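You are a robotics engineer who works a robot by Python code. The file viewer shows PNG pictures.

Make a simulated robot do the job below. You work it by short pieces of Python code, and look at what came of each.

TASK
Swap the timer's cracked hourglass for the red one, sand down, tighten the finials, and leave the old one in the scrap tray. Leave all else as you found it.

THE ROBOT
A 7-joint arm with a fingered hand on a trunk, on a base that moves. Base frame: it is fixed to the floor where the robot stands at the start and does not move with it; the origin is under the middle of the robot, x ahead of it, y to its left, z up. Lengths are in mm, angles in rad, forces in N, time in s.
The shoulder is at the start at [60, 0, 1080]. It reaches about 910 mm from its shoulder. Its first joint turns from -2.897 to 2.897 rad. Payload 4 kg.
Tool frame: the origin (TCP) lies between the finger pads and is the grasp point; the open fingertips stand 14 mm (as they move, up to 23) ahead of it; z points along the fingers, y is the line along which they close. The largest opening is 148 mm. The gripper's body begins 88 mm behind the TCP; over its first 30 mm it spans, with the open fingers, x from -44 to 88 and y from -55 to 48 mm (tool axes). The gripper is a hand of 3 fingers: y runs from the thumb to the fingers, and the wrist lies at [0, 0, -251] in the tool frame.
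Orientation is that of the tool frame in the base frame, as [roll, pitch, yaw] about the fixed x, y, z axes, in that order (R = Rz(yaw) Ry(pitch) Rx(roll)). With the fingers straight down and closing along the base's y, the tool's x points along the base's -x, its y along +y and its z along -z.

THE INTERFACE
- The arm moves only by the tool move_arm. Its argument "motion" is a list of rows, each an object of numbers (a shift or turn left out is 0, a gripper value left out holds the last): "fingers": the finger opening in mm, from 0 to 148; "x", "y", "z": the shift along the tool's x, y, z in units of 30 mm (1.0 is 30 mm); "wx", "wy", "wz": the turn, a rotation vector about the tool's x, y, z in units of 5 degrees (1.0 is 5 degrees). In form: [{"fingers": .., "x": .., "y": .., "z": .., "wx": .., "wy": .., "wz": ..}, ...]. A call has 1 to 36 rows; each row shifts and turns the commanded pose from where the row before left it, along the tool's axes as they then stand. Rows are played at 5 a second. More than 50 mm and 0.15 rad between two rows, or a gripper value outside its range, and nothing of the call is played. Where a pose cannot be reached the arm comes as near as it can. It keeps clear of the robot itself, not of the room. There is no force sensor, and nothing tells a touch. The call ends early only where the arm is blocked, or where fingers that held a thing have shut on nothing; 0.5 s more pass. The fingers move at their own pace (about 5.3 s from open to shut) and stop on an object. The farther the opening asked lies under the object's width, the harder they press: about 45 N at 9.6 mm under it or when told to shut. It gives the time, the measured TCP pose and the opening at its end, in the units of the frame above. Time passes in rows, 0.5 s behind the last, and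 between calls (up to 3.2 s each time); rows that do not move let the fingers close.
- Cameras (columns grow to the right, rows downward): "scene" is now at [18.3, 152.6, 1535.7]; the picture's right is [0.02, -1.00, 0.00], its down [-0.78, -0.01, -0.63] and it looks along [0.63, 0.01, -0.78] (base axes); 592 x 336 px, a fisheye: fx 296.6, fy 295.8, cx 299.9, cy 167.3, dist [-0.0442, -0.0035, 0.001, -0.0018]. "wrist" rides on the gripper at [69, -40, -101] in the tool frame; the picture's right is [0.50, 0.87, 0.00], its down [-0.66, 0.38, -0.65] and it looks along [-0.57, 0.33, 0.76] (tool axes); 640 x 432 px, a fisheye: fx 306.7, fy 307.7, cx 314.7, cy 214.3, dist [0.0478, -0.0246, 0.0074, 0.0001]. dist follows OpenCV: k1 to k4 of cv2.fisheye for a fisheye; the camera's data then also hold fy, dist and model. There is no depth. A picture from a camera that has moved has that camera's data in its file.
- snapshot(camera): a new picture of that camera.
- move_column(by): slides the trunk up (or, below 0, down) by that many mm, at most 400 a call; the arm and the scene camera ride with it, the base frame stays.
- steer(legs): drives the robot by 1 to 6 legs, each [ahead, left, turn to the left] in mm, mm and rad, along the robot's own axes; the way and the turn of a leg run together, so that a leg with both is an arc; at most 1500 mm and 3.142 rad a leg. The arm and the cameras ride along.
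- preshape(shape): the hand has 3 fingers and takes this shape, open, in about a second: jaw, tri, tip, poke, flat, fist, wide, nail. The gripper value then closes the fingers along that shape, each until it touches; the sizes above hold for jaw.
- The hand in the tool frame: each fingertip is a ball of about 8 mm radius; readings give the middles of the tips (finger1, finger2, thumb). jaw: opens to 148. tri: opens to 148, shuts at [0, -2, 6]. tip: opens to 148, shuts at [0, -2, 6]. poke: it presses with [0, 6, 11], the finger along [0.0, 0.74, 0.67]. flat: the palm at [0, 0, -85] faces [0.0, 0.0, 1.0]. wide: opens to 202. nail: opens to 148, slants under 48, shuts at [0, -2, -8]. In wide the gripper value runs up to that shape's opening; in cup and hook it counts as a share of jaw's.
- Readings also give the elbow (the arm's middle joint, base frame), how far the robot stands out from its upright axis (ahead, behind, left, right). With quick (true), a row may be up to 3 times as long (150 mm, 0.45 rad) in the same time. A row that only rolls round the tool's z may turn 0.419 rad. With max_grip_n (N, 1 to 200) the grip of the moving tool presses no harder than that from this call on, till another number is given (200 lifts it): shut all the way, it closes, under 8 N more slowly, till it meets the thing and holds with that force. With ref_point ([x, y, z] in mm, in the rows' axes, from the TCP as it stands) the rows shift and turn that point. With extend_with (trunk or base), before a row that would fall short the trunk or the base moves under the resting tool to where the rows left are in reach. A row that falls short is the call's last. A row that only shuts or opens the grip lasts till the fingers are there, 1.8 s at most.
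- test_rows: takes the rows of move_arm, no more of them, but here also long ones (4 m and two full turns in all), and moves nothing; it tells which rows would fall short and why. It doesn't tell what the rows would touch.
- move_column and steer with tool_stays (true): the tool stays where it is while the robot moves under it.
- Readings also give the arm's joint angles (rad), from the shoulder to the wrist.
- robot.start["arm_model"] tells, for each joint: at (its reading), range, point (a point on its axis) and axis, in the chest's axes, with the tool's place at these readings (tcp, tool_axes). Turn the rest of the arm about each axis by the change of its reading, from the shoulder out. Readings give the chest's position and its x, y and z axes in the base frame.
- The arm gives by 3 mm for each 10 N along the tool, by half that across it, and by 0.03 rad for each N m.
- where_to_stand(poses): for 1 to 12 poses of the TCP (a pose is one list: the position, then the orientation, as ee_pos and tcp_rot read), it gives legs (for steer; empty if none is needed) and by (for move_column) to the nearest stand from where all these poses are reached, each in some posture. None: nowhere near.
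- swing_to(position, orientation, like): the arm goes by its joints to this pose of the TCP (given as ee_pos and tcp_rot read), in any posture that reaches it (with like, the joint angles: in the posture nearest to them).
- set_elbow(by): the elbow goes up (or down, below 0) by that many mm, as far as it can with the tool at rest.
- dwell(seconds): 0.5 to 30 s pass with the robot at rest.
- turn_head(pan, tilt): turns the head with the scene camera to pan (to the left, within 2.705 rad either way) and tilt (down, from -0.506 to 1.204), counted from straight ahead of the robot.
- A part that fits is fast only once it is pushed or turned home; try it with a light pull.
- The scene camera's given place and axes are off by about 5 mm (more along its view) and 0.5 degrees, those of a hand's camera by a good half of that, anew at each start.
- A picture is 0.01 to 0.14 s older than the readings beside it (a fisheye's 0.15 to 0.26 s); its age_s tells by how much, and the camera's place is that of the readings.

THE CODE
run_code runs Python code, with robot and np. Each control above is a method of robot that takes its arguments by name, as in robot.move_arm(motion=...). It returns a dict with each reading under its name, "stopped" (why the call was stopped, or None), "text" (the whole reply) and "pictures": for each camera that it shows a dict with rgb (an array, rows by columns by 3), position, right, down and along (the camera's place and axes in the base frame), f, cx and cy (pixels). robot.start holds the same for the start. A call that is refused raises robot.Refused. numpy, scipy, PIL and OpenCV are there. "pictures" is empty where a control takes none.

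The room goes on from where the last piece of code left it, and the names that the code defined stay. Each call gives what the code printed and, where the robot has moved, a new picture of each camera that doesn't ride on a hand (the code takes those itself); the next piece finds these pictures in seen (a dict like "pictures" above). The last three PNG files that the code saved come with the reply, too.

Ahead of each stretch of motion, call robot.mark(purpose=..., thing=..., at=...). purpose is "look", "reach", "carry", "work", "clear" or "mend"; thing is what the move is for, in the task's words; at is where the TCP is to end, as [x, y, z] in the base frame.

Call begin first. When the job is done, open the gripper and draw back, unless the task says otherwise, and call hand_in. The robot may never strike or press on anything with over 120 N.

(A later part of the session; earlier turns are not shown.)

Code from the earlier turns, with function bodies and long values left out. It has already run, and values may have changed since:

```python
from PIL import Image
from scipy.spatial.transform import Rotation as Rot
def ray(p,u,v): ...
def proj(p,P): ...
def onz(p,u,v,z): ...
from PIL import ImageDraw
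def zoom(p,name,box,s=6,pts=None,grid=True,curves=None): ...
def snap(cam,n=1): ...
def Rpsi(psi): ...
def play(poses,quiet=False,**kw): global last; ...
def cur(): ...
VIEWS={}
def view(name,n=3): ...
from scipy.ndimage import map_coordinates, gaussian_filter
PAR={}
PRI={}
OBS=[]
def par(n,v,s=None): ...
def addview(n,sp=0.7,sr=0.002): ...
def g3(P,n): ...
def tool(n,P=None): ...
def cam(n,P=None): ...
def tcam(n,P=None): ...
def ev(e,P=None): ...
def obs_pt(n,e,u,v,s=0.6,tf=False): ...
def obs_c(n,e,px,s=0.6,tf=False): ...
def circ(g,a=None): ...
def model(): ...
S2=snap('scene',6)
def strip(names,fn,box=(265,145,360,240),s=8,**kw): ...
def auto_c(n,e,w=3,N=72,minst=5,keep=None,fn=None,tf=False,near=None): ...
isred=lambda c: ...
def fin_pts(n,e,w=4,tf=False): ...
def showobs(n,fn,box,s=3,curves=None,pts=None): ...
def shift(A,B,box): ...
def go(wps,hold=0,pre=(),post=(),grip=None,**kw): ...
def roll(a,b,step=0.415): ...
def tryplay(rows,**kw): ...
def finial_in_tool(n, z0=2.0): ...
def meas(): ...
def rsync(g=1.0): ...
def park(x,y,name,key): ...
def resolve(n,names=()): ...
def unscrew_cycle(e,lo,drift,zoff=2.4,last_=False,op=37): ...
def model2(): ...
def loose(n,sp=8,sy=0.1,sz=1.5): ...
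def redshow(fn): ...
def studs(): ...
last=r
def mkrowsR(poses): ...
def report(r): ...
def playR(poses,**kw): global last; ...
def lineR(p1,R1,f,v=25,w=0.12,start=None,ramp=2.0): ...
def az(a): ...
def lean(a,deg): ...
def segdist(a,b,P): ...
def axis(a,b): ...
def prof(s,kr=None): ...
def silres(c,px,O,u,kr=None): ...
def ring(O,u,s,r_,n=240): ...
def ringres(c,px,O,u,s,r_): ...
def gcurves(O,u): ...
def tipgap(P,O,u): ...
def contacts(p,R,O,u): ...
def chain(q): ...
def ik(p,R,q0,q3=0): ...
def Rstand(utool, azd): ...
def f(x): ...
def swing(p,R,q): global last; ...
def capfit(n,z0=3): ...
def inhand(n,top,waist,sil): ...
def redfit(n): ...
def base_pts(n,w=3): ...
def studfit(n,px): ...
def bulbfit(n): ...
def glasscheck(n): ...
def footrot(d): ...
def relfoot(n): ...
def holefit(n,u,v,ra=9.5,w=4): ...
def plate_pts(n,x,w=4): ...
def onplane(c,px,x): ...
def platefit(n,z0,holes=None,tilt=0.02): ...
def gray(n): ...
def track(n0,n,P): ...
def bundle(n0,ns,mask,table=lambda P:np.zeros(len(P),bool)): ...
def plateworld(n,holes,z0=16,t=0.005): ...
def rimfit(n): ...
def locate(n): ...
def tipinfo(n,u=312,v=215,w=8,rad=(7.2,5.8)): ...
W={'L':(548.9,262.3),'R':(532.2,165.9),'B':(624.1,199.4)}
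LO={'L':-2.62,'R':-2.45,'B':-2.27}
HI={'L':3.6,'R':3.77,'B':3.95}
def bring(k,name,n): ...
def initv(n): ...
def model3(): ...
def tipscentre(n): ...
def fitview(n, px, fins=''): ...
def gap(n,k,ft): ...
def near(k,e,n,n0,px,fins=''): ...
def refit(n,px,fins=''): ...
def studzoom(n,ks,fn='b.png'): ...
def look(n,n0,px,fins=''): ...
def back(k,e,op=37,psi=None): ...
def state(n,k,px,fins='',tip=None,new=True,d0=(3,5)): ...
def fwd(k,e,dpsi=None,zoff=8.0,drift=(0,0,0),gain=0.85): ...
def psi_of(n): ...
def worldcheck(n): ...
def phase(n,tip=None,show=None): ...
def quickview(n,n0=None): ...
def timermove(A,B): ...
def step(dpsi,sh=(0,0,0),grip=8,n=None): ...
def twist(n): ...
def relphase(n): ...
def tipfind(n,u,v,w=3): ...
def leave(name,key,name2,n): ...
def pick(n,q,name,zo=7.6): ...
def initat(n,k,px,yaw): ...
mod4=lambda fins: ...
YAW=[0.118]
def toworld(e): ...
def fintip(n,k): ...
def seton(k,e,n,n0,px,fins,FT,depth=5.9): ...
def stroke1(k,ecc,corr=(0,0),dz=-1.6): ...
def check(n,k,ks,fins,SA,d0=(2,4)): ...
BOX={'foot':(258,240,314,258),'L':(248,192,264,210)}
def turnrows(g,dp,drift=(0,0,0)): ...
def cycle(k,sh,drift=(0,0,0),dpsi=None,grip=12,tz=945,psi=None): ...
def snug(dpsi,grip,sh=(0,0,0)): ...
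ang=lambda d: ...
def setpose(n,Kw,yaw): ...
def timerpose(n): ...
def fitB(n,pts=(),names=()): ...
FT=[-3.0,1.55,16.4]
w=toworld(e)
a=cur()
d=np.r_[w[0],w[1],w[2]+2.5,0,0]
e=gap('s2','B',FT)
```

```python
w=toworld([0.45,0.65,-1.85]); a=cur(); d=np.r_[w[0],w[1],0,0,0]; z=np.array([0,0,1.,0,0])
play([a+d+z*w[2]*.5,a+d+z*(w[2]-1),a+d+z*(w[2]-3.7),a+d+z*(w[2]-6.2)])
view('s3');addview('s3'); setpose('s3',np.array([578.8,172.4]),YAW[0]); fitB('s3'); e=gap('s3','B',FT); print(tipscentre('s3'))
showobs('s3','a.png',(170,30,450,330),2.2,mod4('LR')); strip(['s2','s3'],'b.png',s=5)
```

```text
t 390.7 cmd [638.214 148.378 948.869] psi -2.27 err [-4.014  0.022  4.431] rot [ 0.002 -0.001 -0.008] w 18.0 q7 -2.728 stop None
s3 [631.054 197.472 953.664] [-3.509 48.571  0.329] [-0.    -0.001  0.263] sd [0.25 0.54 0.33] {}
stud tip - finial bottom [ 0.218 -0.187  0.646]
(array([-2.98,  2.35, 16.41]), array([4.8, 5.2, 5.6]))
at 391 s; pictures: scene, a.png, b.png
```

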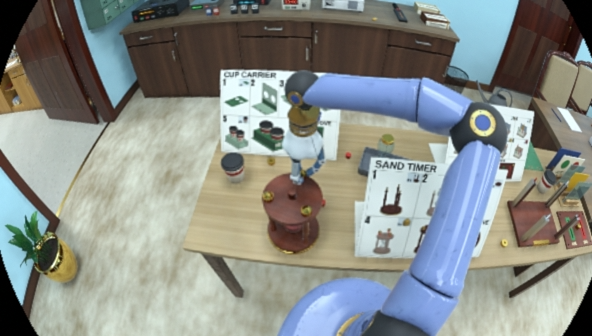

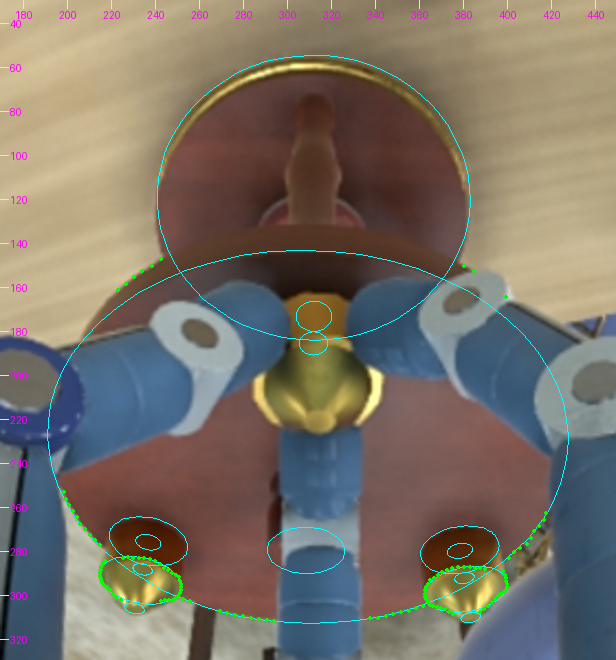

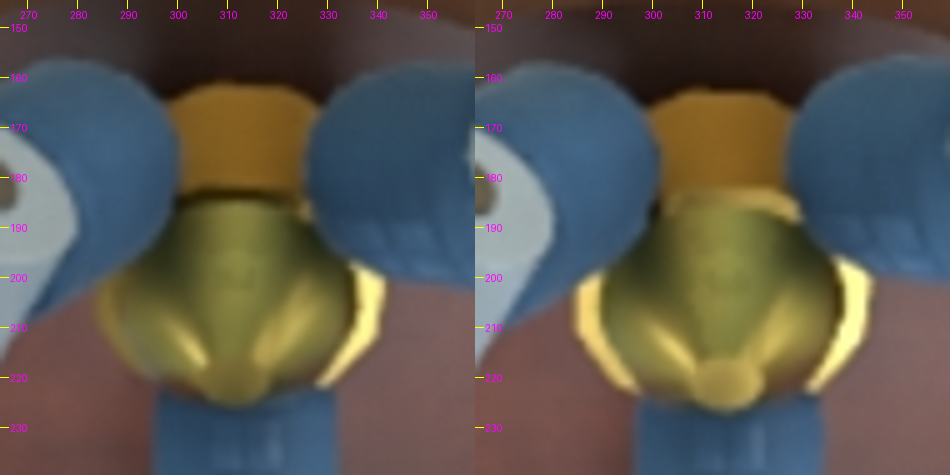

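```python
def vprofile(n,u0,u1,v0,v1,fn):
    im=VIEWS[n]['rgb'].astype(float); p=fn(im[v0:v1,u0:u1]).mean(1); g=np.abs(np.diff(p)); i=np.argmax(g); j=np.arange(max(i-2,0),min(i+3,len(g))); return v0+.5+(g[j]*j).sum()/g[j].sum()
for n in ['s1','s2','s3']:
    c=cam(n); out=[]
    for z,f in (('zt',lambda im:im[...,2]/im[...,0]),('zb',lambda im:im.sum(-1))):
        uv=proj(c,circ(ev('Px+pdx,Py+pdy,%s,rp'%z),np.linspace(-.5,.5,201))); k=np.argmin(np.abs(uv[:,0]-310)); v=uv[k,1]; out.append((round(v,2),round(vprofile(n,303,318,int(v)-4,int(v)+6,f)-v,2)))
    print(n,out,'stud px',proj(c,ev('Bx,By,zu'))[0],'finial edge',vprofile(n,308,316,156,168,lambda im:im[...,0]))
c=cam('s3'); ve=vprofile('s3',308,316,156,168,lambda im:im[...,0])
for dz in (0,-.5,-1): P=onz(c,312,ve,PAR['zu']+dz); print(dz,P-ev('Bx,By,zu'))
M=Image.new('RGB',(1440,1120))
for i,n in enumerate(['s2','s3']): M.paste(zoom(cam(n),'tmp.jpg',(268,95,358,235),8,curves=[circ(ev('Bx,By,zu,3')),np.array([ev('Bx,By,%d'%z) for z in range(780,966,5)])]),(720*i,0))
M.save('a.png')
```

```text
s1 [(np.float64(101.49), np.float64(-0.37)), (np.float64(93.76), np.float64(-1.24))] stud px [311.614 140.294] finial edge 161.67662337662338
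s2 [(np.float64(140.23), np.float64(3.04)), (np.float64(129.16), np.float64(-0.12))] stud px [310.619 182.328] finial edge 161.59908735332465
s3 [(np.float64(142.98), np.float64(1.9)), (np.float64(131.55), np.float64(-0.15))] stud px [312.041 185.687] finial edge 162.89885057471264
0 [12.316 -1.218  0.   ]
-0.5 [12.012 -1.183 -0.5  ]
-1 [11.708 -1.147 -1.   ]
at 391 s; pictures: a.png
```

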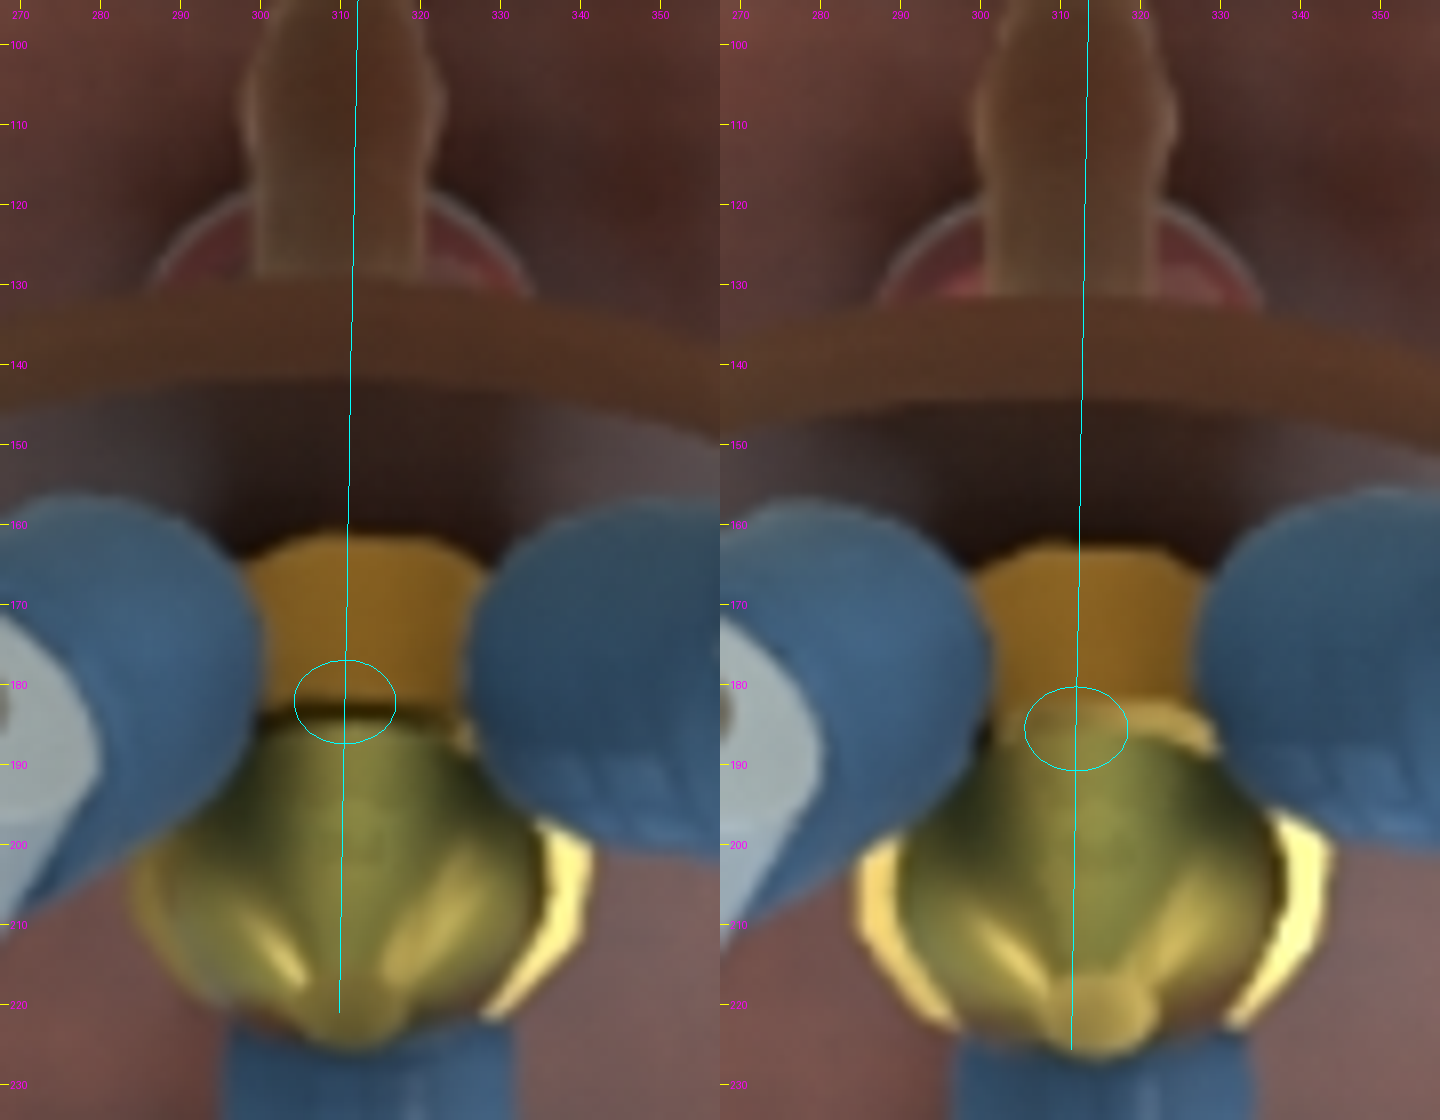

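```python
w=toworld([-0.6,1.1,0]); a=cur(); d=np.r_[w[0],w[1],0,0,0]
play([a+d*.5+z*5.0,a+d+z*5.0,a+d+z*2.6,a+d+z*0.3])
view('s4');addview('s4'); setpose('s4',np.array([578.8,172.4]),YAW[0]); fitB('s4'); e=gap('s4','B',FT); print(tipscentre('s4'))
M=Image.new('RGB',(900,700))
for i,n in enumerate(['s3','s4']): M.paste(zoom(cam(n),'tmp.jpg',(268,95,358,235),5,curves=[circ(ev('Bx,By,zu,3')),np.array([ev('Bx,By,%d'%z_) for z_ in range(780,966,5)])]),(450*i,0))
M.save('a.png')
```

```text
Traceback (most recent call last):
  File "code159", line 2, in <module>
    play([a+d*.5+z*5.0,a+d+z*5.0,a+d+z*2.6,a+d+z*0.3])
                 ~^~~~
TypeError: can't multiply sequence by non-int of type 'float'
at 391 s; pictures: none, as the robot has not moved
```

```python
UZ=np.array([0,0,1.,0,0]); w=toworld([-0.6,1.1,0]); a=cur(); d=np.r_[w[0],w[1],0,0,0]
play([a+d*.5+UZ*5.0,a+d+UZ*5.0,a+d+UZ*2.6,a+d+UZ*0.3])
view('s4');addview('s4'); setpose('s4',np.array([578.8,172.4]),YAW[0]); fitB('s4'); e=gap('s4','B',FT); print(tipscentre('s4'))
M=Image.new('RGB',(900,700))
for i,n in enumerate(['s3','s4']): M.paste(zoom(cam(n),'tmp.jpg',(268,95,358,235),5,curves=[circ(ev('Bx,By,zu,3')),np.array([ev('Bx,By,%d'%z_) for z_ in range(780,966,5)])]),(450*i,0))
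M.save('a.png')
```

```text
t 392.0 cmd [637.908 149.593 949.169] psi -2.27 err [-3.008  1.307  0.831] rot [ 0.     0.001 -0.006] w 17.7 q7 -2.724 stop None
s4 [630.533 199.241 949.532] [-4.472 49.08  -0.453] [ 0.    -0.001  0.264] sd [0.25 0.55 0.34] {}
stud tip - finial bottom [ 0.759 -1.913  4.776]
(array([-3.64,  1.98, 17.9 ]), array([5.8, 5.7, 6.3]))
at 392 s; pictures: scene, a.png
```

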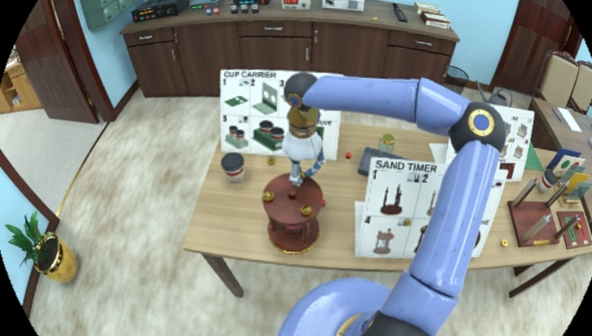

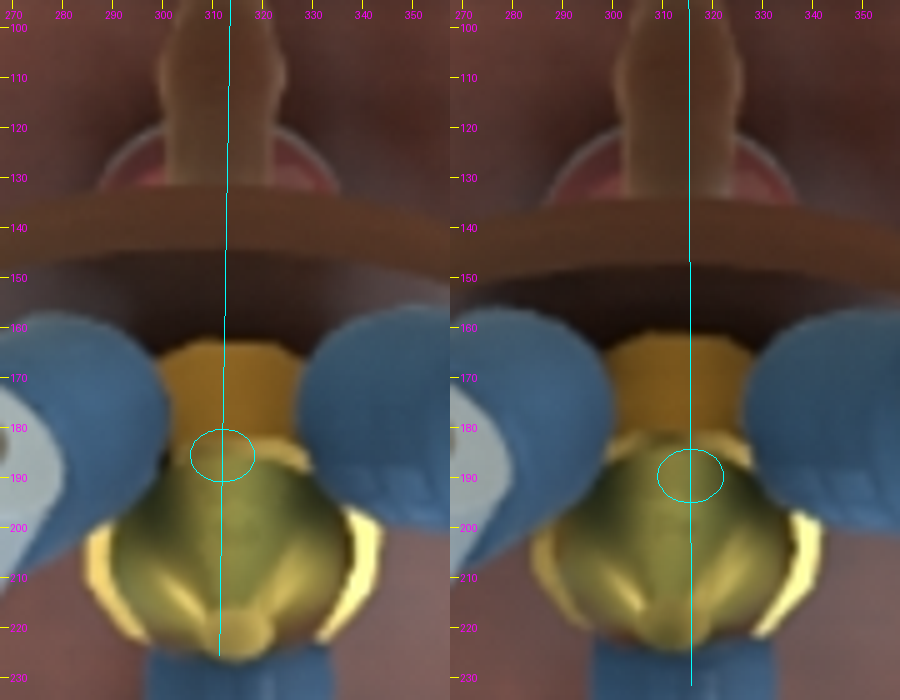

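```python
robot.mark(purpose='work',thing='third finial',at=[631,151,944])
a=cur(); ec=np.array([-3.3,1.8,0]); F=a[:3]+Rpsi(a[3])@ec; ps=list(np.linspace(a[3],HI['B']-.1,16)[1:])+[HI['B']]; corr=toworld([0.3,-0.7,-1.2])
rows=[a+np.r_[corr,0,0]]+[np.r_[F+corr+[0,0,-1.3*(i+1)/16]-Rpsi(p_)@ec,p_,0] for i,p_ in enumerate(ps)]
tryplay(rows,max_grip_n=15)
PW=np.array([578.8,172.4])
def checkB(n,SA,d0=(2,4)):
    view(n);addview(n); q,b=finial_in_tool(n,0.0); m=proj(tcam(n),[b[1],b[2],-9.6])[0]; t=tipfind(n,*m,2.5); v=VIEWS[n]
    o,d=ray(tcam(n),*t); s=-((o[:2]-tipscentre(n)[0][:2]-[.6,0])@d[:2])/(d[:2]@d[:2]); tt=o+s*d; F=v['tp']+v['tR']@tt; best=[]
    im=v['rgb'].astype(float); red=((im[...,0]>1.17*im[...,1])&(im[...,1]<1.22*im[...,2]+4)).astype(float); ys=np.arange(YAW[0]-.2,YAW[0]+.3,.005)
    def put(y): PAR[n+'.r2']=y; PAR[n+'.p0'],PAR[n+'.p1']=(ev('Bx,By,0')+Rot.from_rotvec([0,0,y]).apply(v['tp']-F)-v['tp'])[:2]
    for y in ys:
        put(y); c=cam(n); f=lambda e:map_coordinates(red,proj(c,circ(ev(e)))[:,::-1].T,order=1).sum(); best.append(f('Px,Py,zt,rp-2')-f('Px,Py,zt,rp+2'))
    put(ys[np.argmax(gaussian_filter(np.array(best),4))]); par('dd',*d0); fitB(n,[('Bx,By,zf+dd',*t)],['dd'])
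    p,R=tool(n); e=ev('Bx,By,zf+dd')-p; ph=phase(n,t); th=np.radians(ph[0]); d=R@[np.cos(th),np.sin(th),0]
    print('tip',t.round(1),'tip-tool',e.round(2),'phase %.1f (%.3f)'%ph,'relphase %.1f'%(np.degrees(np.arctan2(d[1],d[0]))%30),'twist',twist(n),'tips',tipscentre(n)[0]); S=snap('scene',6)
    if SA is not None:
        for nm,bx in BOX.items():
            try: print(nm,shift(SA,S,bx),end=' ')
            except Exception: print(nm,None,end=' ')
    showobs(n,'tmp.jpg',(60,0,580,330),440/330,mod4('LR')); a=Image.open('tmp.jpg').copy(); b=zoom(tcam(n),'tmp.jpg',(268,145,356,233),5); ImageDraw.Draw(b).ellipse([(t[0]+.5-268)*5-2,(t[1]+.5-145)*5-2,(t[0]+.5-268)*5+2,(t[1]+.5-145)*5+2],fill=(0,255,0))
    M=Image.new('RGB',(a.width+b.width,440)); M.paste(a,(0,0)); M.paste(b,(a.width,0)); M.save('a.png'); return e,S
BOX={'foot':(268,238,322,257),'L':(260,189,276,204),'R':(299,204,315,219)}
e,Ss5=checkB('s5',None)
```

```text
t 395.9 cmd [638.102 149.064 946.669] psi 3.95 err [-4.502  1.836  0.831] rot [ 0.001  0.    -0.011] w 18.0 q7 2.77 stop None
s5 [630.587 198.016 947.59 ] [-3.822 48.222  0.1  ] [ 0.    -0.001  0.275] sd [0.28 0.12 0.36] {'dd': np.float64(5.03)}
tip [312.3 221.5] tip-tool [-2.67 -0.2   9.42] phase 18.7 (0.030) relphase 10.1 twist (array([-6.1, -2.5, 15.3]), np.float64(2.3)) tips [-3.84  0.79 16.78]
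at 396 s; pictures: scene, a.png
```

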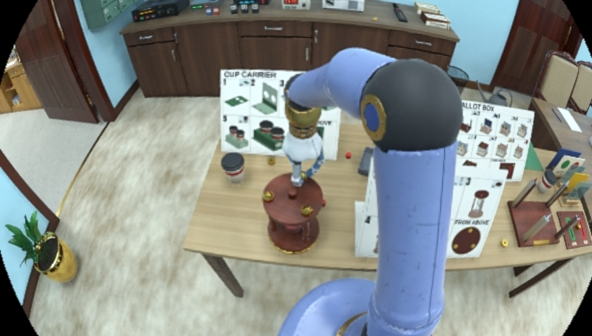

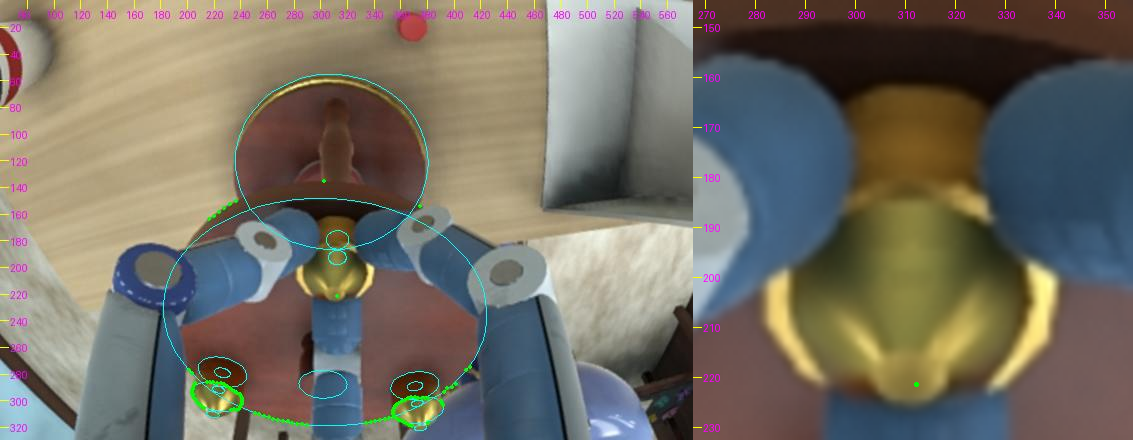

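```python
def back(k,e,op=37,psi=None,op0=35):
    a=cur(); o=a.copy(); o[4]=33 if k=='B' else op0; e=toworld(e); lo=LO[k] if psi is None else psi
    b=np.r_[a[0]+e[0],a[1]+e[1],a[2]+e[2],lo,op]; rows=roll(o,b)
    for i,r_ in enumerate(rows):
        r_[2]=a[2]+e[2]*(min(1,(i+1)/3) if e[2]>0 else (i+1)/len(rows))
        if np.hypot(*e[:2])>2: r_[:2]=a[:2]+e[:2]*min(1,(i+1)/3)
    return [o]+rows
sh=[-3.3,1.0,1.0]; b=back('B',sh)[-1].copy(); rows=back('B',sh,psi=LO['B']+0.1)+[b]; rows[0][4]=37
tryplay(rows); e,Ss6=checkB('s6',Ss5)
```

```text
t 400.5 cmd [635.157 150.857 947.669] psi -2.27 err [-4.157 -0.257 -0.269] rot [ 0.002 -0.001  0.003] w 37.0 q7 -2.719 stop None
s6 [626.928 197.153 947.77 ] [-3.569 47.655 -0.028] [-0.    -0.003  0.229] sd [0.28 0.12 0.29] {'dd': np.float64(4.1)}
tip [309.6 212.8] tip-tool [0.99 0.66 8.31] phase 16.6 (0.031) relphase 6.8 twist (array([ 1. , -1.2, -0.2]), np.float64(-0.1)) tips [-0.23 -0.22 26.28]
foot (array([-0.28,  0.04]), 0.99) L (array([-0.26, -0.25]), 0.967) R (array([-0.18, -0.12]), 0.926)
at 401 s; pictures: scene, a.png
```

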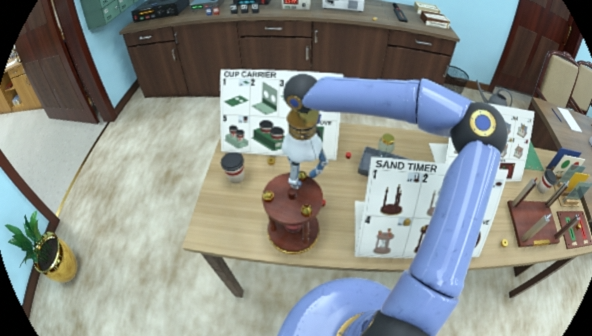

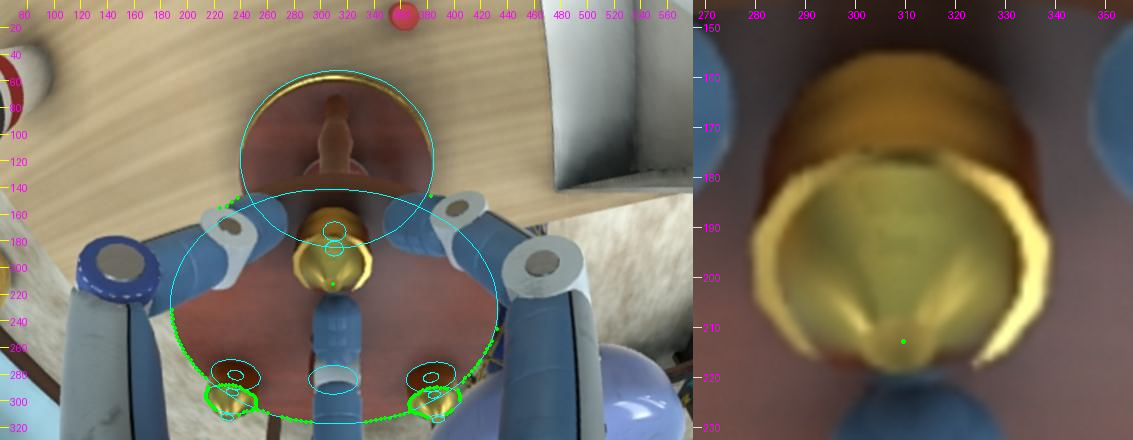

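```python
a=cur()+np.r_[toworld([0.3,1.1,0.2]),0,0]; g=a.copy(); g[4]=0
tryplay([a]+turnrows(g,HI['B']-g[3],(-0.3,-0.6,0)),max_grip_n=12)
e,Ss7=checkB('s7',Ss6)
```

```text
t 405.4 cmd [635.425 151.253 946.681] psi 3.95 err [-2.625  0.247  1.219] rot [ 0.005 -0.001 -0.008] w 18.8 q7 2.768 stop None
s7 [628.189 199.185 945.747] [-4.521 47.787 -0.866] [-0.    -0.002  0.261] sd [0.31 0.12 0.36] {'dd': np.float64(2.29)}
tip [315.  215.4] tip-tool [-0.27 -1.37  8.52] phase 0.8 (0.049) relphase 27.5 twist (array([-5.7,  2.8,  1.9]), np.float64(-0.3)) tips [-0.39  0.93 17.44]
foot (array([0.43, 0.01]), 0.994) L (array([0.17, 0.22]), 0.966) R (array([ 0.26, -0.04]), 0.947)
at 405 s; pictures: scene, a.png
```

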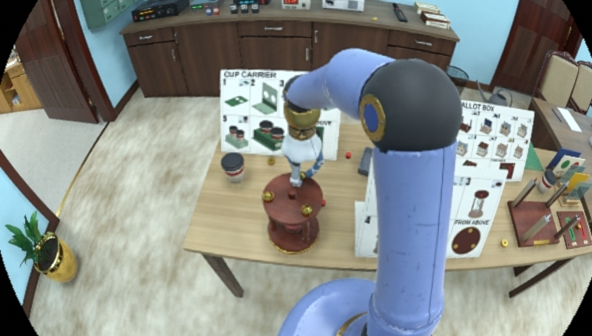

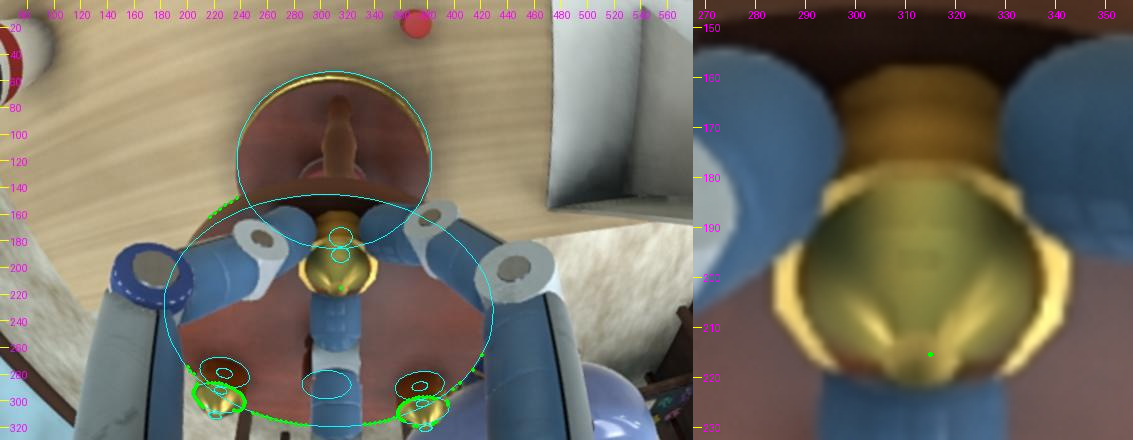

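```python
from scipy.optimize import minimize
def ringtip(n):
    # the tip's pixel, derived from the shoulder's outer edge
    c=tcam(n); q,b=finial_in_tool(n,0.5); im=gaussian_filter(c['rgb'].astype(float),(.4,.4,0)); G=np.sqrt(im[...,1])+np.clip(im[...,1]-im[...,2],-10,50)/15
    a=np.radians(np.arange(0,360,2.)); da=np.abs((np.degrees(a)+30+180)%360-180); a=a[((da>25)&(da<45))|((da>80)&(da<135))]
    col=lambda x,r:map_coordinates(G,proj(c,circ([x[0],x[1],.5,r],a))[:,::-1].T,order=1)
    sc=lambda x:-(col(x,x[2]-.5)-col(x,x[2]+.5)).mean()+max(0,abs(x[2]-12.5)-.4)*9
    r=min((minimize(sc,[b[1]+dx,b[2]+dy,12.5],method='Nelder-Mead',options=dict(initial_simplex=np.array([b[1]+dx,b[2]+dy,12.5])+np.r_[np.zeros((1,3)),np.eye(3)*.3])) for dx in (-.8,0,.8) for dy in (-.8,0,.8)),key=lambda r:r.fun)
    return proj(c,[r.x[0],r.x[1],.5-9.6])[0]
print([(n,ringtip(n).round(1)) for n in ['s3','s5','s6','s7','q8','r8','r10']])
_tipfind=tipfind; tipfind=lambda n,u,v,w=3:ringtip(n)
cycle('B',[-0.2,-0.1,0.4],(-0.3,-0.6,0),grip=10,tz=945.7)
e,Ss8=checkB('s8',Ss7)
```

```text
[('s3', array([313.7, 221.4])), ('s5', array([310.7, 220.5])), ('s6', array([308.8, 213.5])), ('s7', array([313. , 216.7])), ('q8', array([307.8, 213. ])), ('r8', array([315.3, 214.1])), ('r10', array([312. , 215.1]))]
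t 414.5 cmd [634.91  150.612 945.892] psi 3.95 err [-2.91   1.088 -1.492] rot [-0.     0.    -0.007] w 22.3 q7 2.773 stop None
s8 [627.415 198.744 944.37 ] [-4.645 47.237 -0.218] [ 0.001 -0.001  0.25 ] sd [0.29 0.12 0.35] {'dd': np.float64(1.65)}
tip [313.8 215.1] tip-tool [ 0.5  -0.93  9.26] phase 12.5 (0.028) relphase 15.1 twist (array([-5.7,  3.6, -1.3]), np.float64(-1.1)) tips [ 0.21  0.89 17.99]
foot (array([-0.21,  0.11]), 0.994) L (array([-0.21, -0.05]), 0.979) R (array([-0.17, -0.05]), 0.955)
at 414 s; pictures: scene, a.png
```

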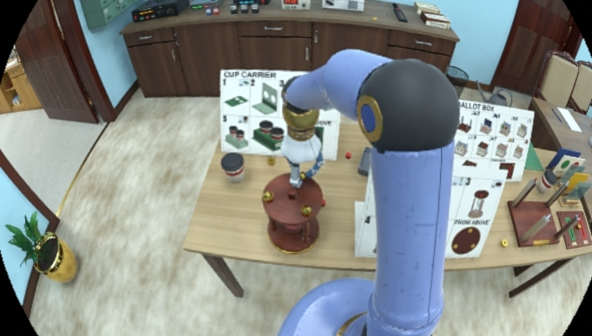

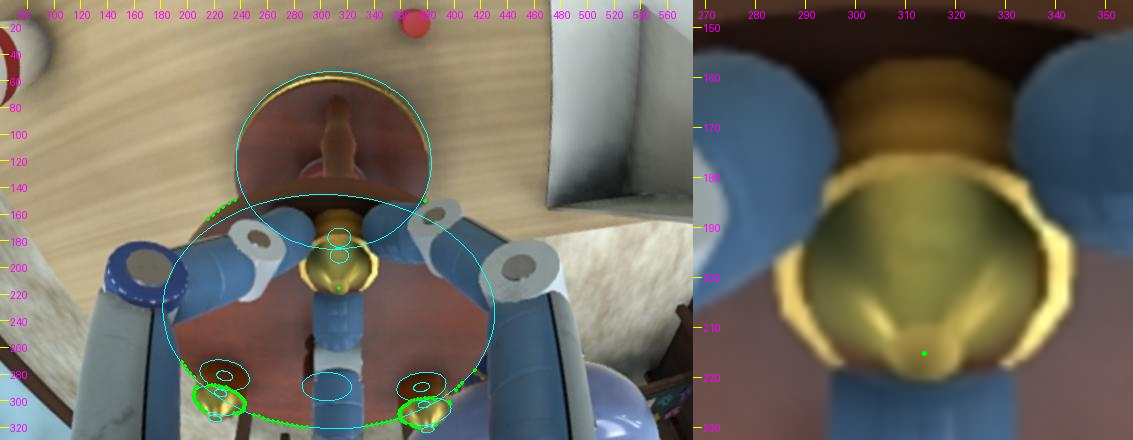

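```python
cycle('B',[0.3,0.1,0.9],(-0.3,-0.6,0),grip=8,tz=944.4)
e,Ss9=checkB('s9',Ss8)
```

```text
t 423.5 cmd [634.928 150.04  945.604] psi 3.95 err [-3.528  0.16  -0.204] rot [ 0.004 -0.003 -0.007] w 21.7 q7 2.775 stop None
s9 [626.714 197.9   944.252] [-4.888 47.539 -0.319] [ 0.002 -0.001  0.273] sd [0.25 0.11 0.34] {'dd': np.float64(0.83)}
tip [311.5 212.7] tip-tool [ 1.2  -0.08  8.56] phase 8.0 (0.032) relphase 21.0 twist (array([-3. ,  1.6, -4.3]), np.float64(-1.9)) tips [ 0.09 -0.12 18.53]
foot (array([0.02, 0.07]), 0.993) L (array([0.16, 0.2 ]), 0.982) R (array([-0.03,  0.04]), 0.977)
at 424 s; pictures: scene, a.png
```

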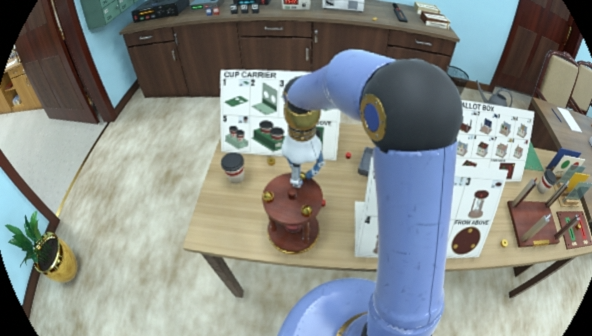

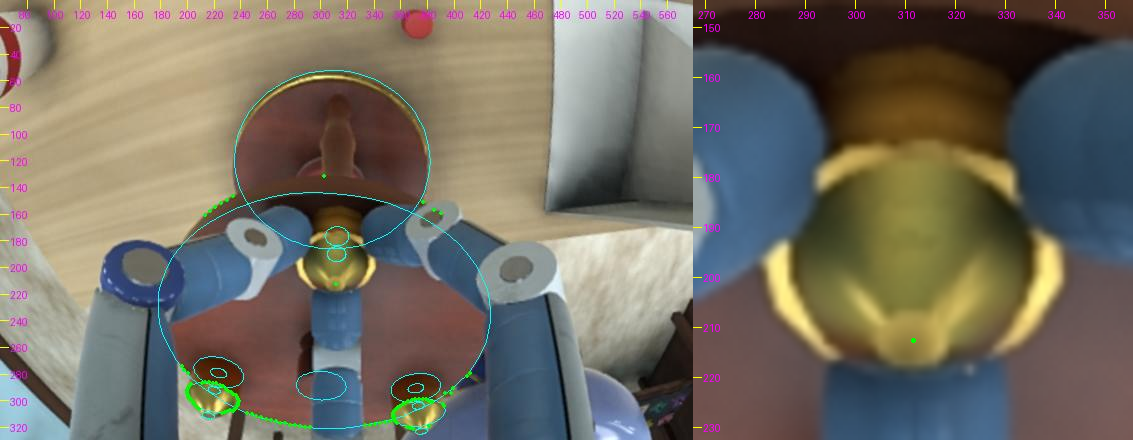

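```python
cycle('B',[0.6,0.2,0.0],dpsi=1.1,grip=20,tz=944.3,psi=1.6)
e,Ss10=checkB('s10',Ss9,d0=(0.3,1))
```

```text
t 428.5 cmd [635.559 150.083 945.393] psi 2.70 err [-3.359  0.417 -2.993] rot [-0.003  0.003 -0.005] w 21.5 q7 1.644 stop None
s10 [628.359 196.827 943.32 ] [-4.091 46.23   0.493] [ 0.001 -0.002  0.331] sd [0.12 0.29 0.25] {'dd': np.float64(-0.42)}
tip [309.9 212.9] tip-tool [-0.44  0.99  8.24] phase 17.6 (0.034) relphase 26.4 twist (array([ -0.1, -11.1,  -4.4]), np.float64(-5.2)) tips [ 0.05 -0.94 17.71]
foot (array([ 0.08, -0.23]), 0.983) L (array([-0.06, -0.08]), 0.981) R (array([ 0.1 , -0.02]), 0.949)
at 428 s; pictures: scene, a.png
```

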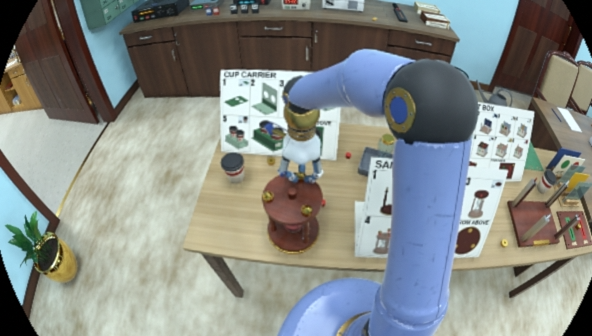

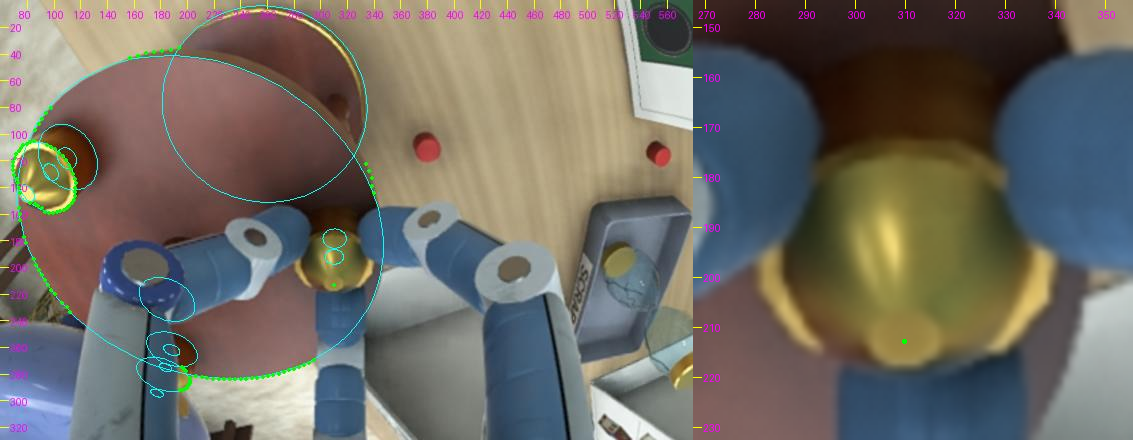

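```python
snug(0.42,22,toworld([-0.2,0.5,0]))
e,Ss11=checkB('s11',Ss10,d0=(0.0,1))
```

```text
t 429.3 cmd [635.49  150.617 945.393] psi 3.12 err [-4.09   1.683 -1.593] rot [ 0.002 -0.001 -0.005] w 21.3 q7 2.018 stop None
s11 [626.034 196.045 943.151] [-5.601 43.818 -0.43 ] [ 0.004 -0.002  0.248] sd [0.18 0.21 0.23] {'dd': np.float64(-0.05)}
tip [311.5 210.3] tip-tool [1.88 1.77 8.78] phase 8.3 (0.033) relphase 6.9 twist (array([ -2.5, -16.6,  -9.7]), np.float64(-9.6)) tips [ 1.61 -1.5  17.34]
foot (array([ 0.03, -0.16]), 0.99) L (array([-0.1 , -0.46]), 0.945) R (array([-0.43, -0.54]), 0.834)
at 429 s; pictures: scene, a.png
```

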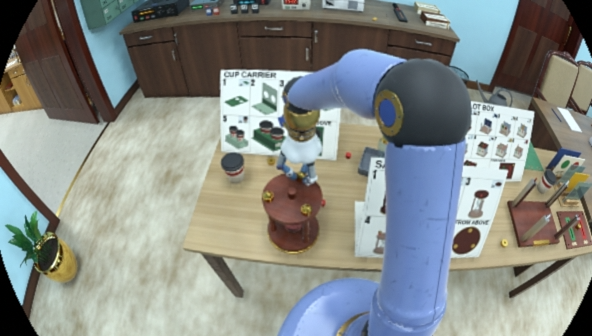

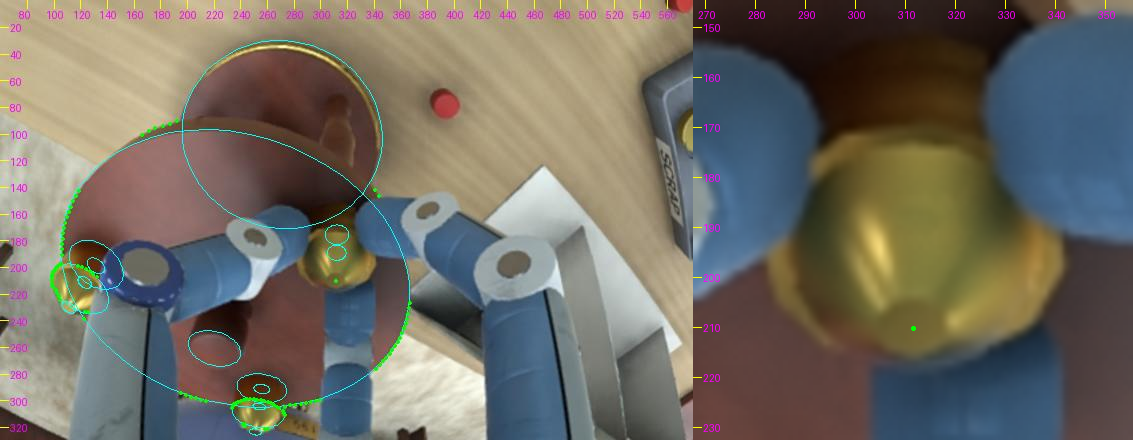

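```python
a=cur(); d=np.r_[toworld([0.9,1.0,0]),0.2,0]; b=a+d
tryplay([a+d*.6,b,np.r_[b[:4],36]],max_grip_n=22)
e,Ss12=checkB('s12',Ss11,d0=(0.0,1)); print(timerpose('s12'))
```

```text
t 430.8 cmd [636.612 151.361 945.393] psi 3.32 err [-2.612  3.139 -0.493] rot [ 0.001  0.005 -0.003] w 38.1 q7 2.192 stop None
s12 [628.365 199.183 944.919] [-5.794 44.647  0.074] [ 0.001 -0.001  0.23 ] sd [0.21 0.2  0.32] {'dd': np.float64(0.11)}
tip [313.8 214.9] tip-tool [-0.45 -1.37  7.17] phase 1.3 (0.022) relphase 1.6 twist (array([ 0.2, -1.5, -1. ]), np.float64(-0.8)) tips [-0.45 -0.73 25.87]
foot (array([0.21, 0.09]), 0.988) L (array([0.13, 0.29]), 0.936) R (array([0.36, 0.69]), 0.86) ({'P': array([580.7, 173.5]), 'L': array([571.6, 229.4]), 'R': array([536.9, 137.9]), 'B': array([633.4, 153.3])}, np.float64(0.2304259163197952))
at 431 s; pictures: scene, a.png
```

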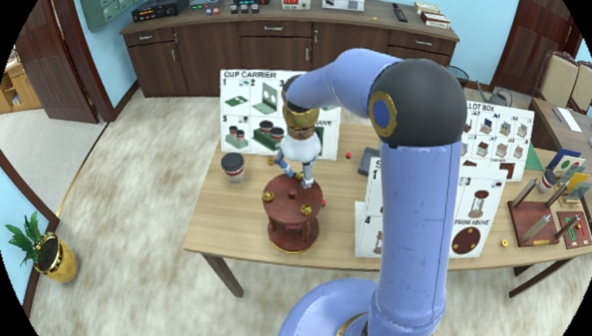

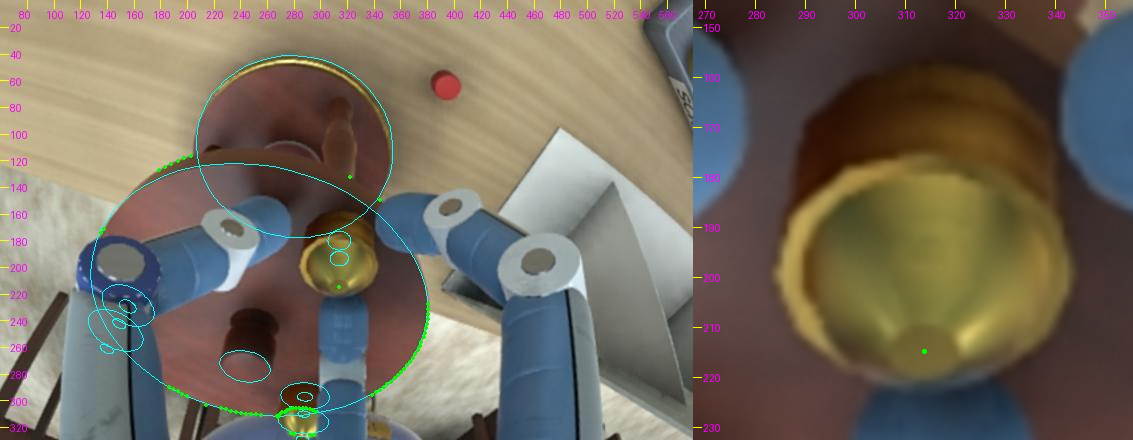

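```python
def phase_m(n,k):
    c=cam(n); t=ev('%sx,%sy,zs'%(k,k)); im=gaussian_filter(np.sqrt(c['rgb'].astype(float)),(.4,.4,0)); a=np.radians(np.arange(0,360,2.)); a0=np.arctan2(*(c['position']-t)[1::-1]); a=a[np.abs((a-a0+np.pi)%(2*np.pi)-np.pi)<2.2]
    def ring(x,ph,dr):
        r=(x[2]+dr)/np.cos((a-ph)%(np.pi/6)-np.pi/12); return proj(c,np.c_[t[0]+x[0]+r*np.cos(a),t[1]+x[1]+r*np.sin(a),0*a+t[2]])
    col=lambda P:np.stack([map_coordinates(im[...,j],[P[:,1],P[:,0]],order=1) for j in range(3)],1)
    sc=lambda x,ph:-np.linalg.norm(col(ring(x,ph,-.3))-col(ring(x,ph,.3)),axis=1).mean()+(max(0,abs(x[2]-12.3)-.35))*5
    ph=np.radians(np.arange(0,30,2.5)); S=-np.array([minimize(sc,[0,0,12.3],args=(p,),method='Nelder-Mead',options=dict(xatol=.01,fatol=1e-4,initial_simplex=[[0,0,12.3],[.3,0,12.3],[0,.3,12.3],[0,0,12.5]])).fun for p in ph])
    zz=(S*np.exp(12j*ph)).mean()/S.mean(); return '%s %s %.1f (%.3f)'%(n,k,np.degrees(np.angle(zz))/12%30,abs(zz))
print([phase_m(*x) for x in [('r1','L'),('r3','L'),('r6','L'),('s10','L'),('s1','L'),('r12','R'),('r18','R'),('s1','R'),('s2','R'),('s11','R'),('s12','B'),('a4','B'),('a3','R')]])
P_now=np.array([579.6,172.9]); print('timer moved',np.linalg.norm(P_now-ev('Px,Py')),'back post',np.linalg.norm(np.array([632,152])-ev('Bx,By')))
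```

```text
['r1 L 1.8 (0.025)', 'r3 L 29.1 (0.018)', 'r6 L 0.0 (0.023)', 's10 L 1.8 (0.036)', 's1 L 0.4 (0.016)', 'r12 R 2.4 (0.023)', 'r18 R 28.0 (0.029)', 's1 R 26.1 (0.008)', 's2 R 27.1 (0.017)', 's11 R 26.9 (0.031)', 's12 B 1.8 (0.030)', 'a4 B 22.2 (0.058)', 'a3 R 4.1 (0.207)']
timer moved 33.38398340093775 back post 45.99845658847281
at 431 s; pictures: none, as the robot has not moved
```

```python
rsync(); a=cur(); robot.mark(purpose='mend',thing='timer, back to its place',at=[579.6,172.9,944])
go([[a[0],a[1],978,a[3],36],[579.6,172.9,978,3.85,36],[579.6,172.9,965,3.85,36]],hold=1,blend=12,v=22)
view('t0');addview('t0'); setpose('t0',P_now,0.25); fitB('t0'); print(timerpose('t0')); e=ev('Px+pdx,Py+pdy,zt')-tool('t0')[0]; print(e)
showobs('t0','a.png',(60,0,580,330),2.4,mod4('LRB'))
```

```text
t 432.6 cmd [579.6 172.9 965. ] psi 3.85 err [-2.3 -0.7 -0.8] rot [ 0.005 -0.001 -0.008] w 37.3 q7 2.77 stop None
t0 [570.745 204.652 965.076] [-7.09  32.492  0.658] [-0.001 -0.001  0.239] sd [0.19 0.2  0.16] {}
({'P': array([579.2, 172.6]), 'L': array([570.6, 228.6]), 'R': array([535.1, 137.4]), 'B': array([631.8, 152. ])}, np.float64(0.23942604535874504))
[  1.367   0.334 -37.54 ]
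at 433 s; pictures: scene, a.png
```

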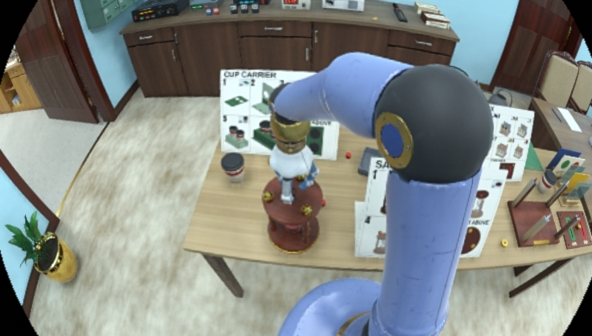

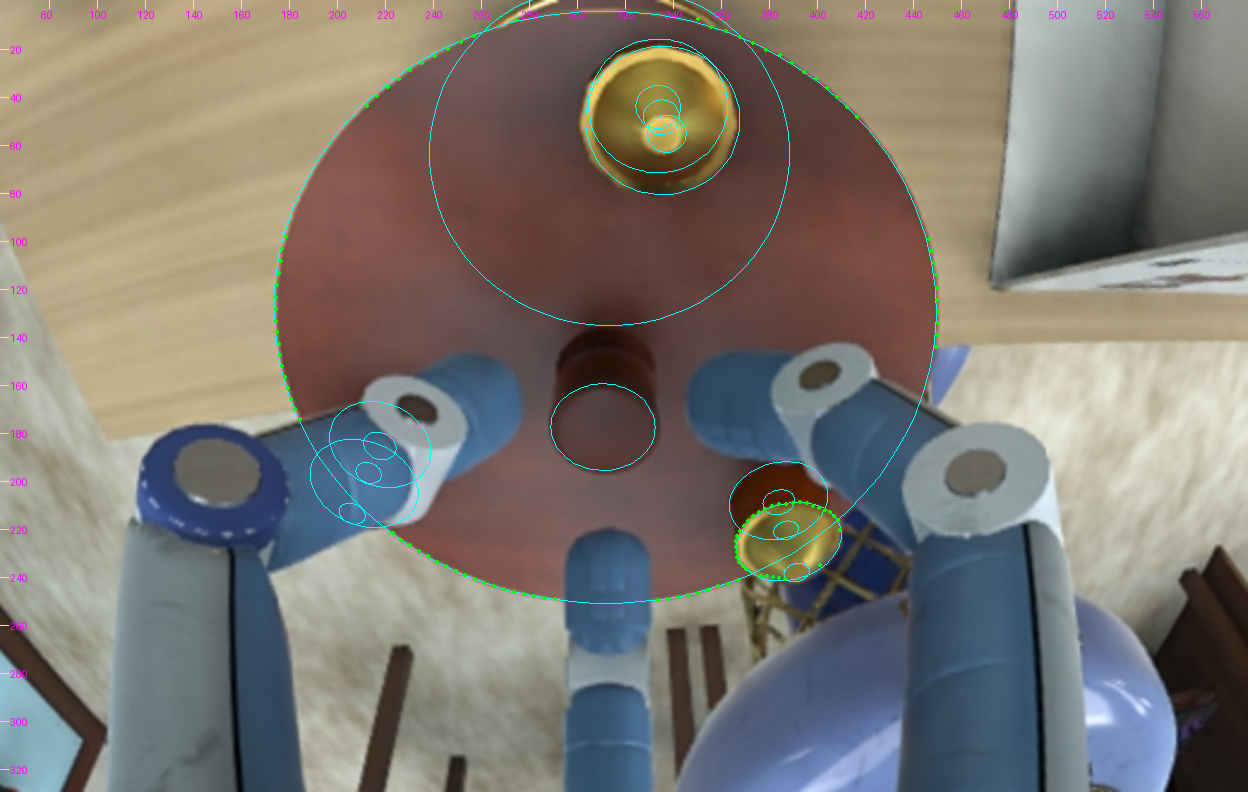

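```python
St0=snap('scene',6); a=cur(); d=np.r_[toworld([0.9,0.7,-21.7]),0,0]; b=a+d; g=np.r_[b[:4],0]
play([a+d*[1,1,.35,0,0],a+d*[1,1,.8,0,0],b,g,g+UZ*3,g+UZ*7,g+UZ*10],max_grip_n=25)
view('t1');addview('t1'); x,_=platefit('t1',17); print(last['fingertips'])
St1=snap('scene',6); print(shift(St0,St1,BOX['foot']))
Image.fromarray(VIEWS['t1']['rgb']).resize((960,648)).save('a.png')
```

```text
t 435.8 cmd [580.646 173.353 953.3  ] psi 3.85 err [-0.046  0.247 -7.9  ] rot [ 0.004  0.001 -0.007] w 15.7 q7 2.772 stop None
t1 [ 0.28  1.9  16.17] [0.007 0.007] 79 rms 0.10 
[[12.6, 7.8, 6.1], [-15.2, 9.2, 5.9], [0.6, -14.3, 5.4]]
(array([ 0.47, -0.58]), 0.978)
at 436 s; pictures: scene, a.png
```

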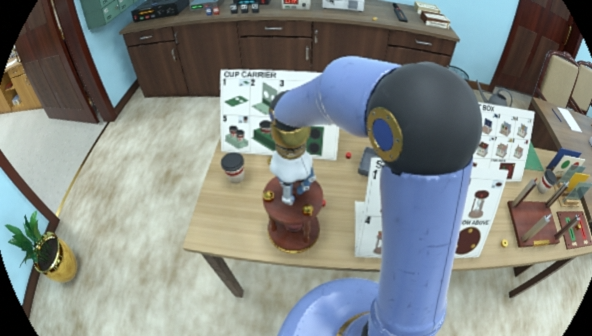

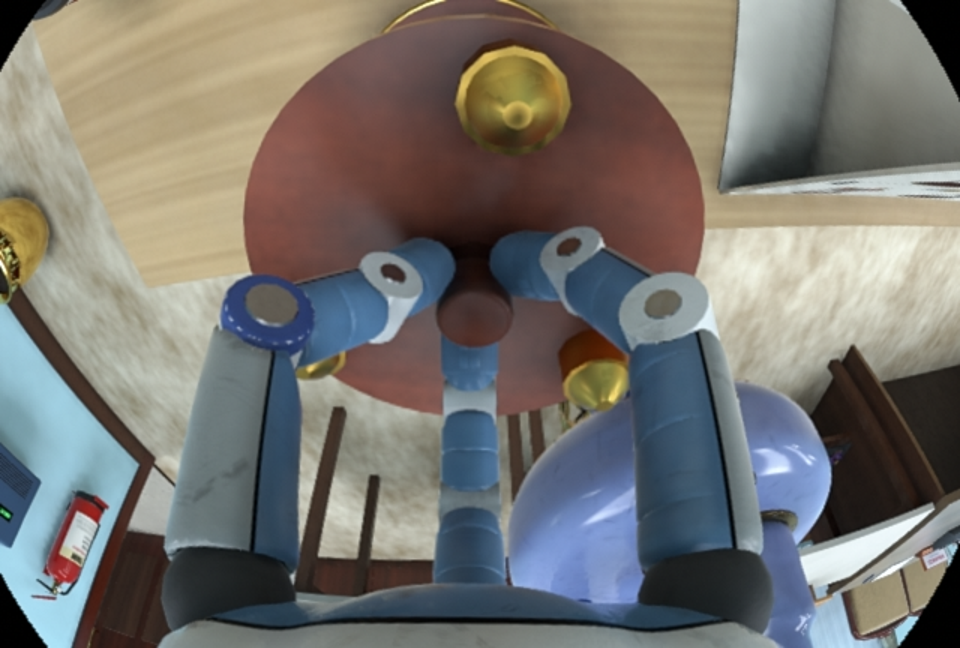

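```python
robot.mark(purpose='mend',thing='timer, back to its place',at=[572,205.4,944])
a=cur(); d=np.array([-7.5,33.3,0,-0.243,0])
play([a+d*s_+UZ*h_ for s_,h_ in [(0.03,3),(.2,4),(.45,4),(.7,4),(.9,3.5),(1,2),(1,-1),(1,-4),(1,-7),(1,-9.7)]],max_grip_n=25)
view('t2');addview('t2'); x,_=platefit('t2',17); print('plate top z',VIEWS['t2']['tp'][2]-x[2],VIEWS['t2']['tp'])
St2=snap('scene',6); print(shift(S2,St2,(256,238,312,258)))
M=Image.new('RGB',(960,600))
for i,v in enumerate([S2,St2]): M.paste(zoom(v,'tmp.jpg',(240,160,320,260),6),(480*i,0))
M.save('a.png')
```

```text
t 438.2 cmd [573.146 206.653 943.6  ] psi 3.61 err [ 0.554 -1.553  1.2  ] rot [-0.001  0.005 -0.005] w 15.7 q7 2.653 stop None
t2 [ 0.24  1.91 16.62] [0.005 0.009] 73 rms 0.23 
plate top z 928.0930175425414 [573.58  205.314 944.714]
(array([ 0.3 , -0.13]), 0.983)
at 438 s; pictures: scene, a.png
```

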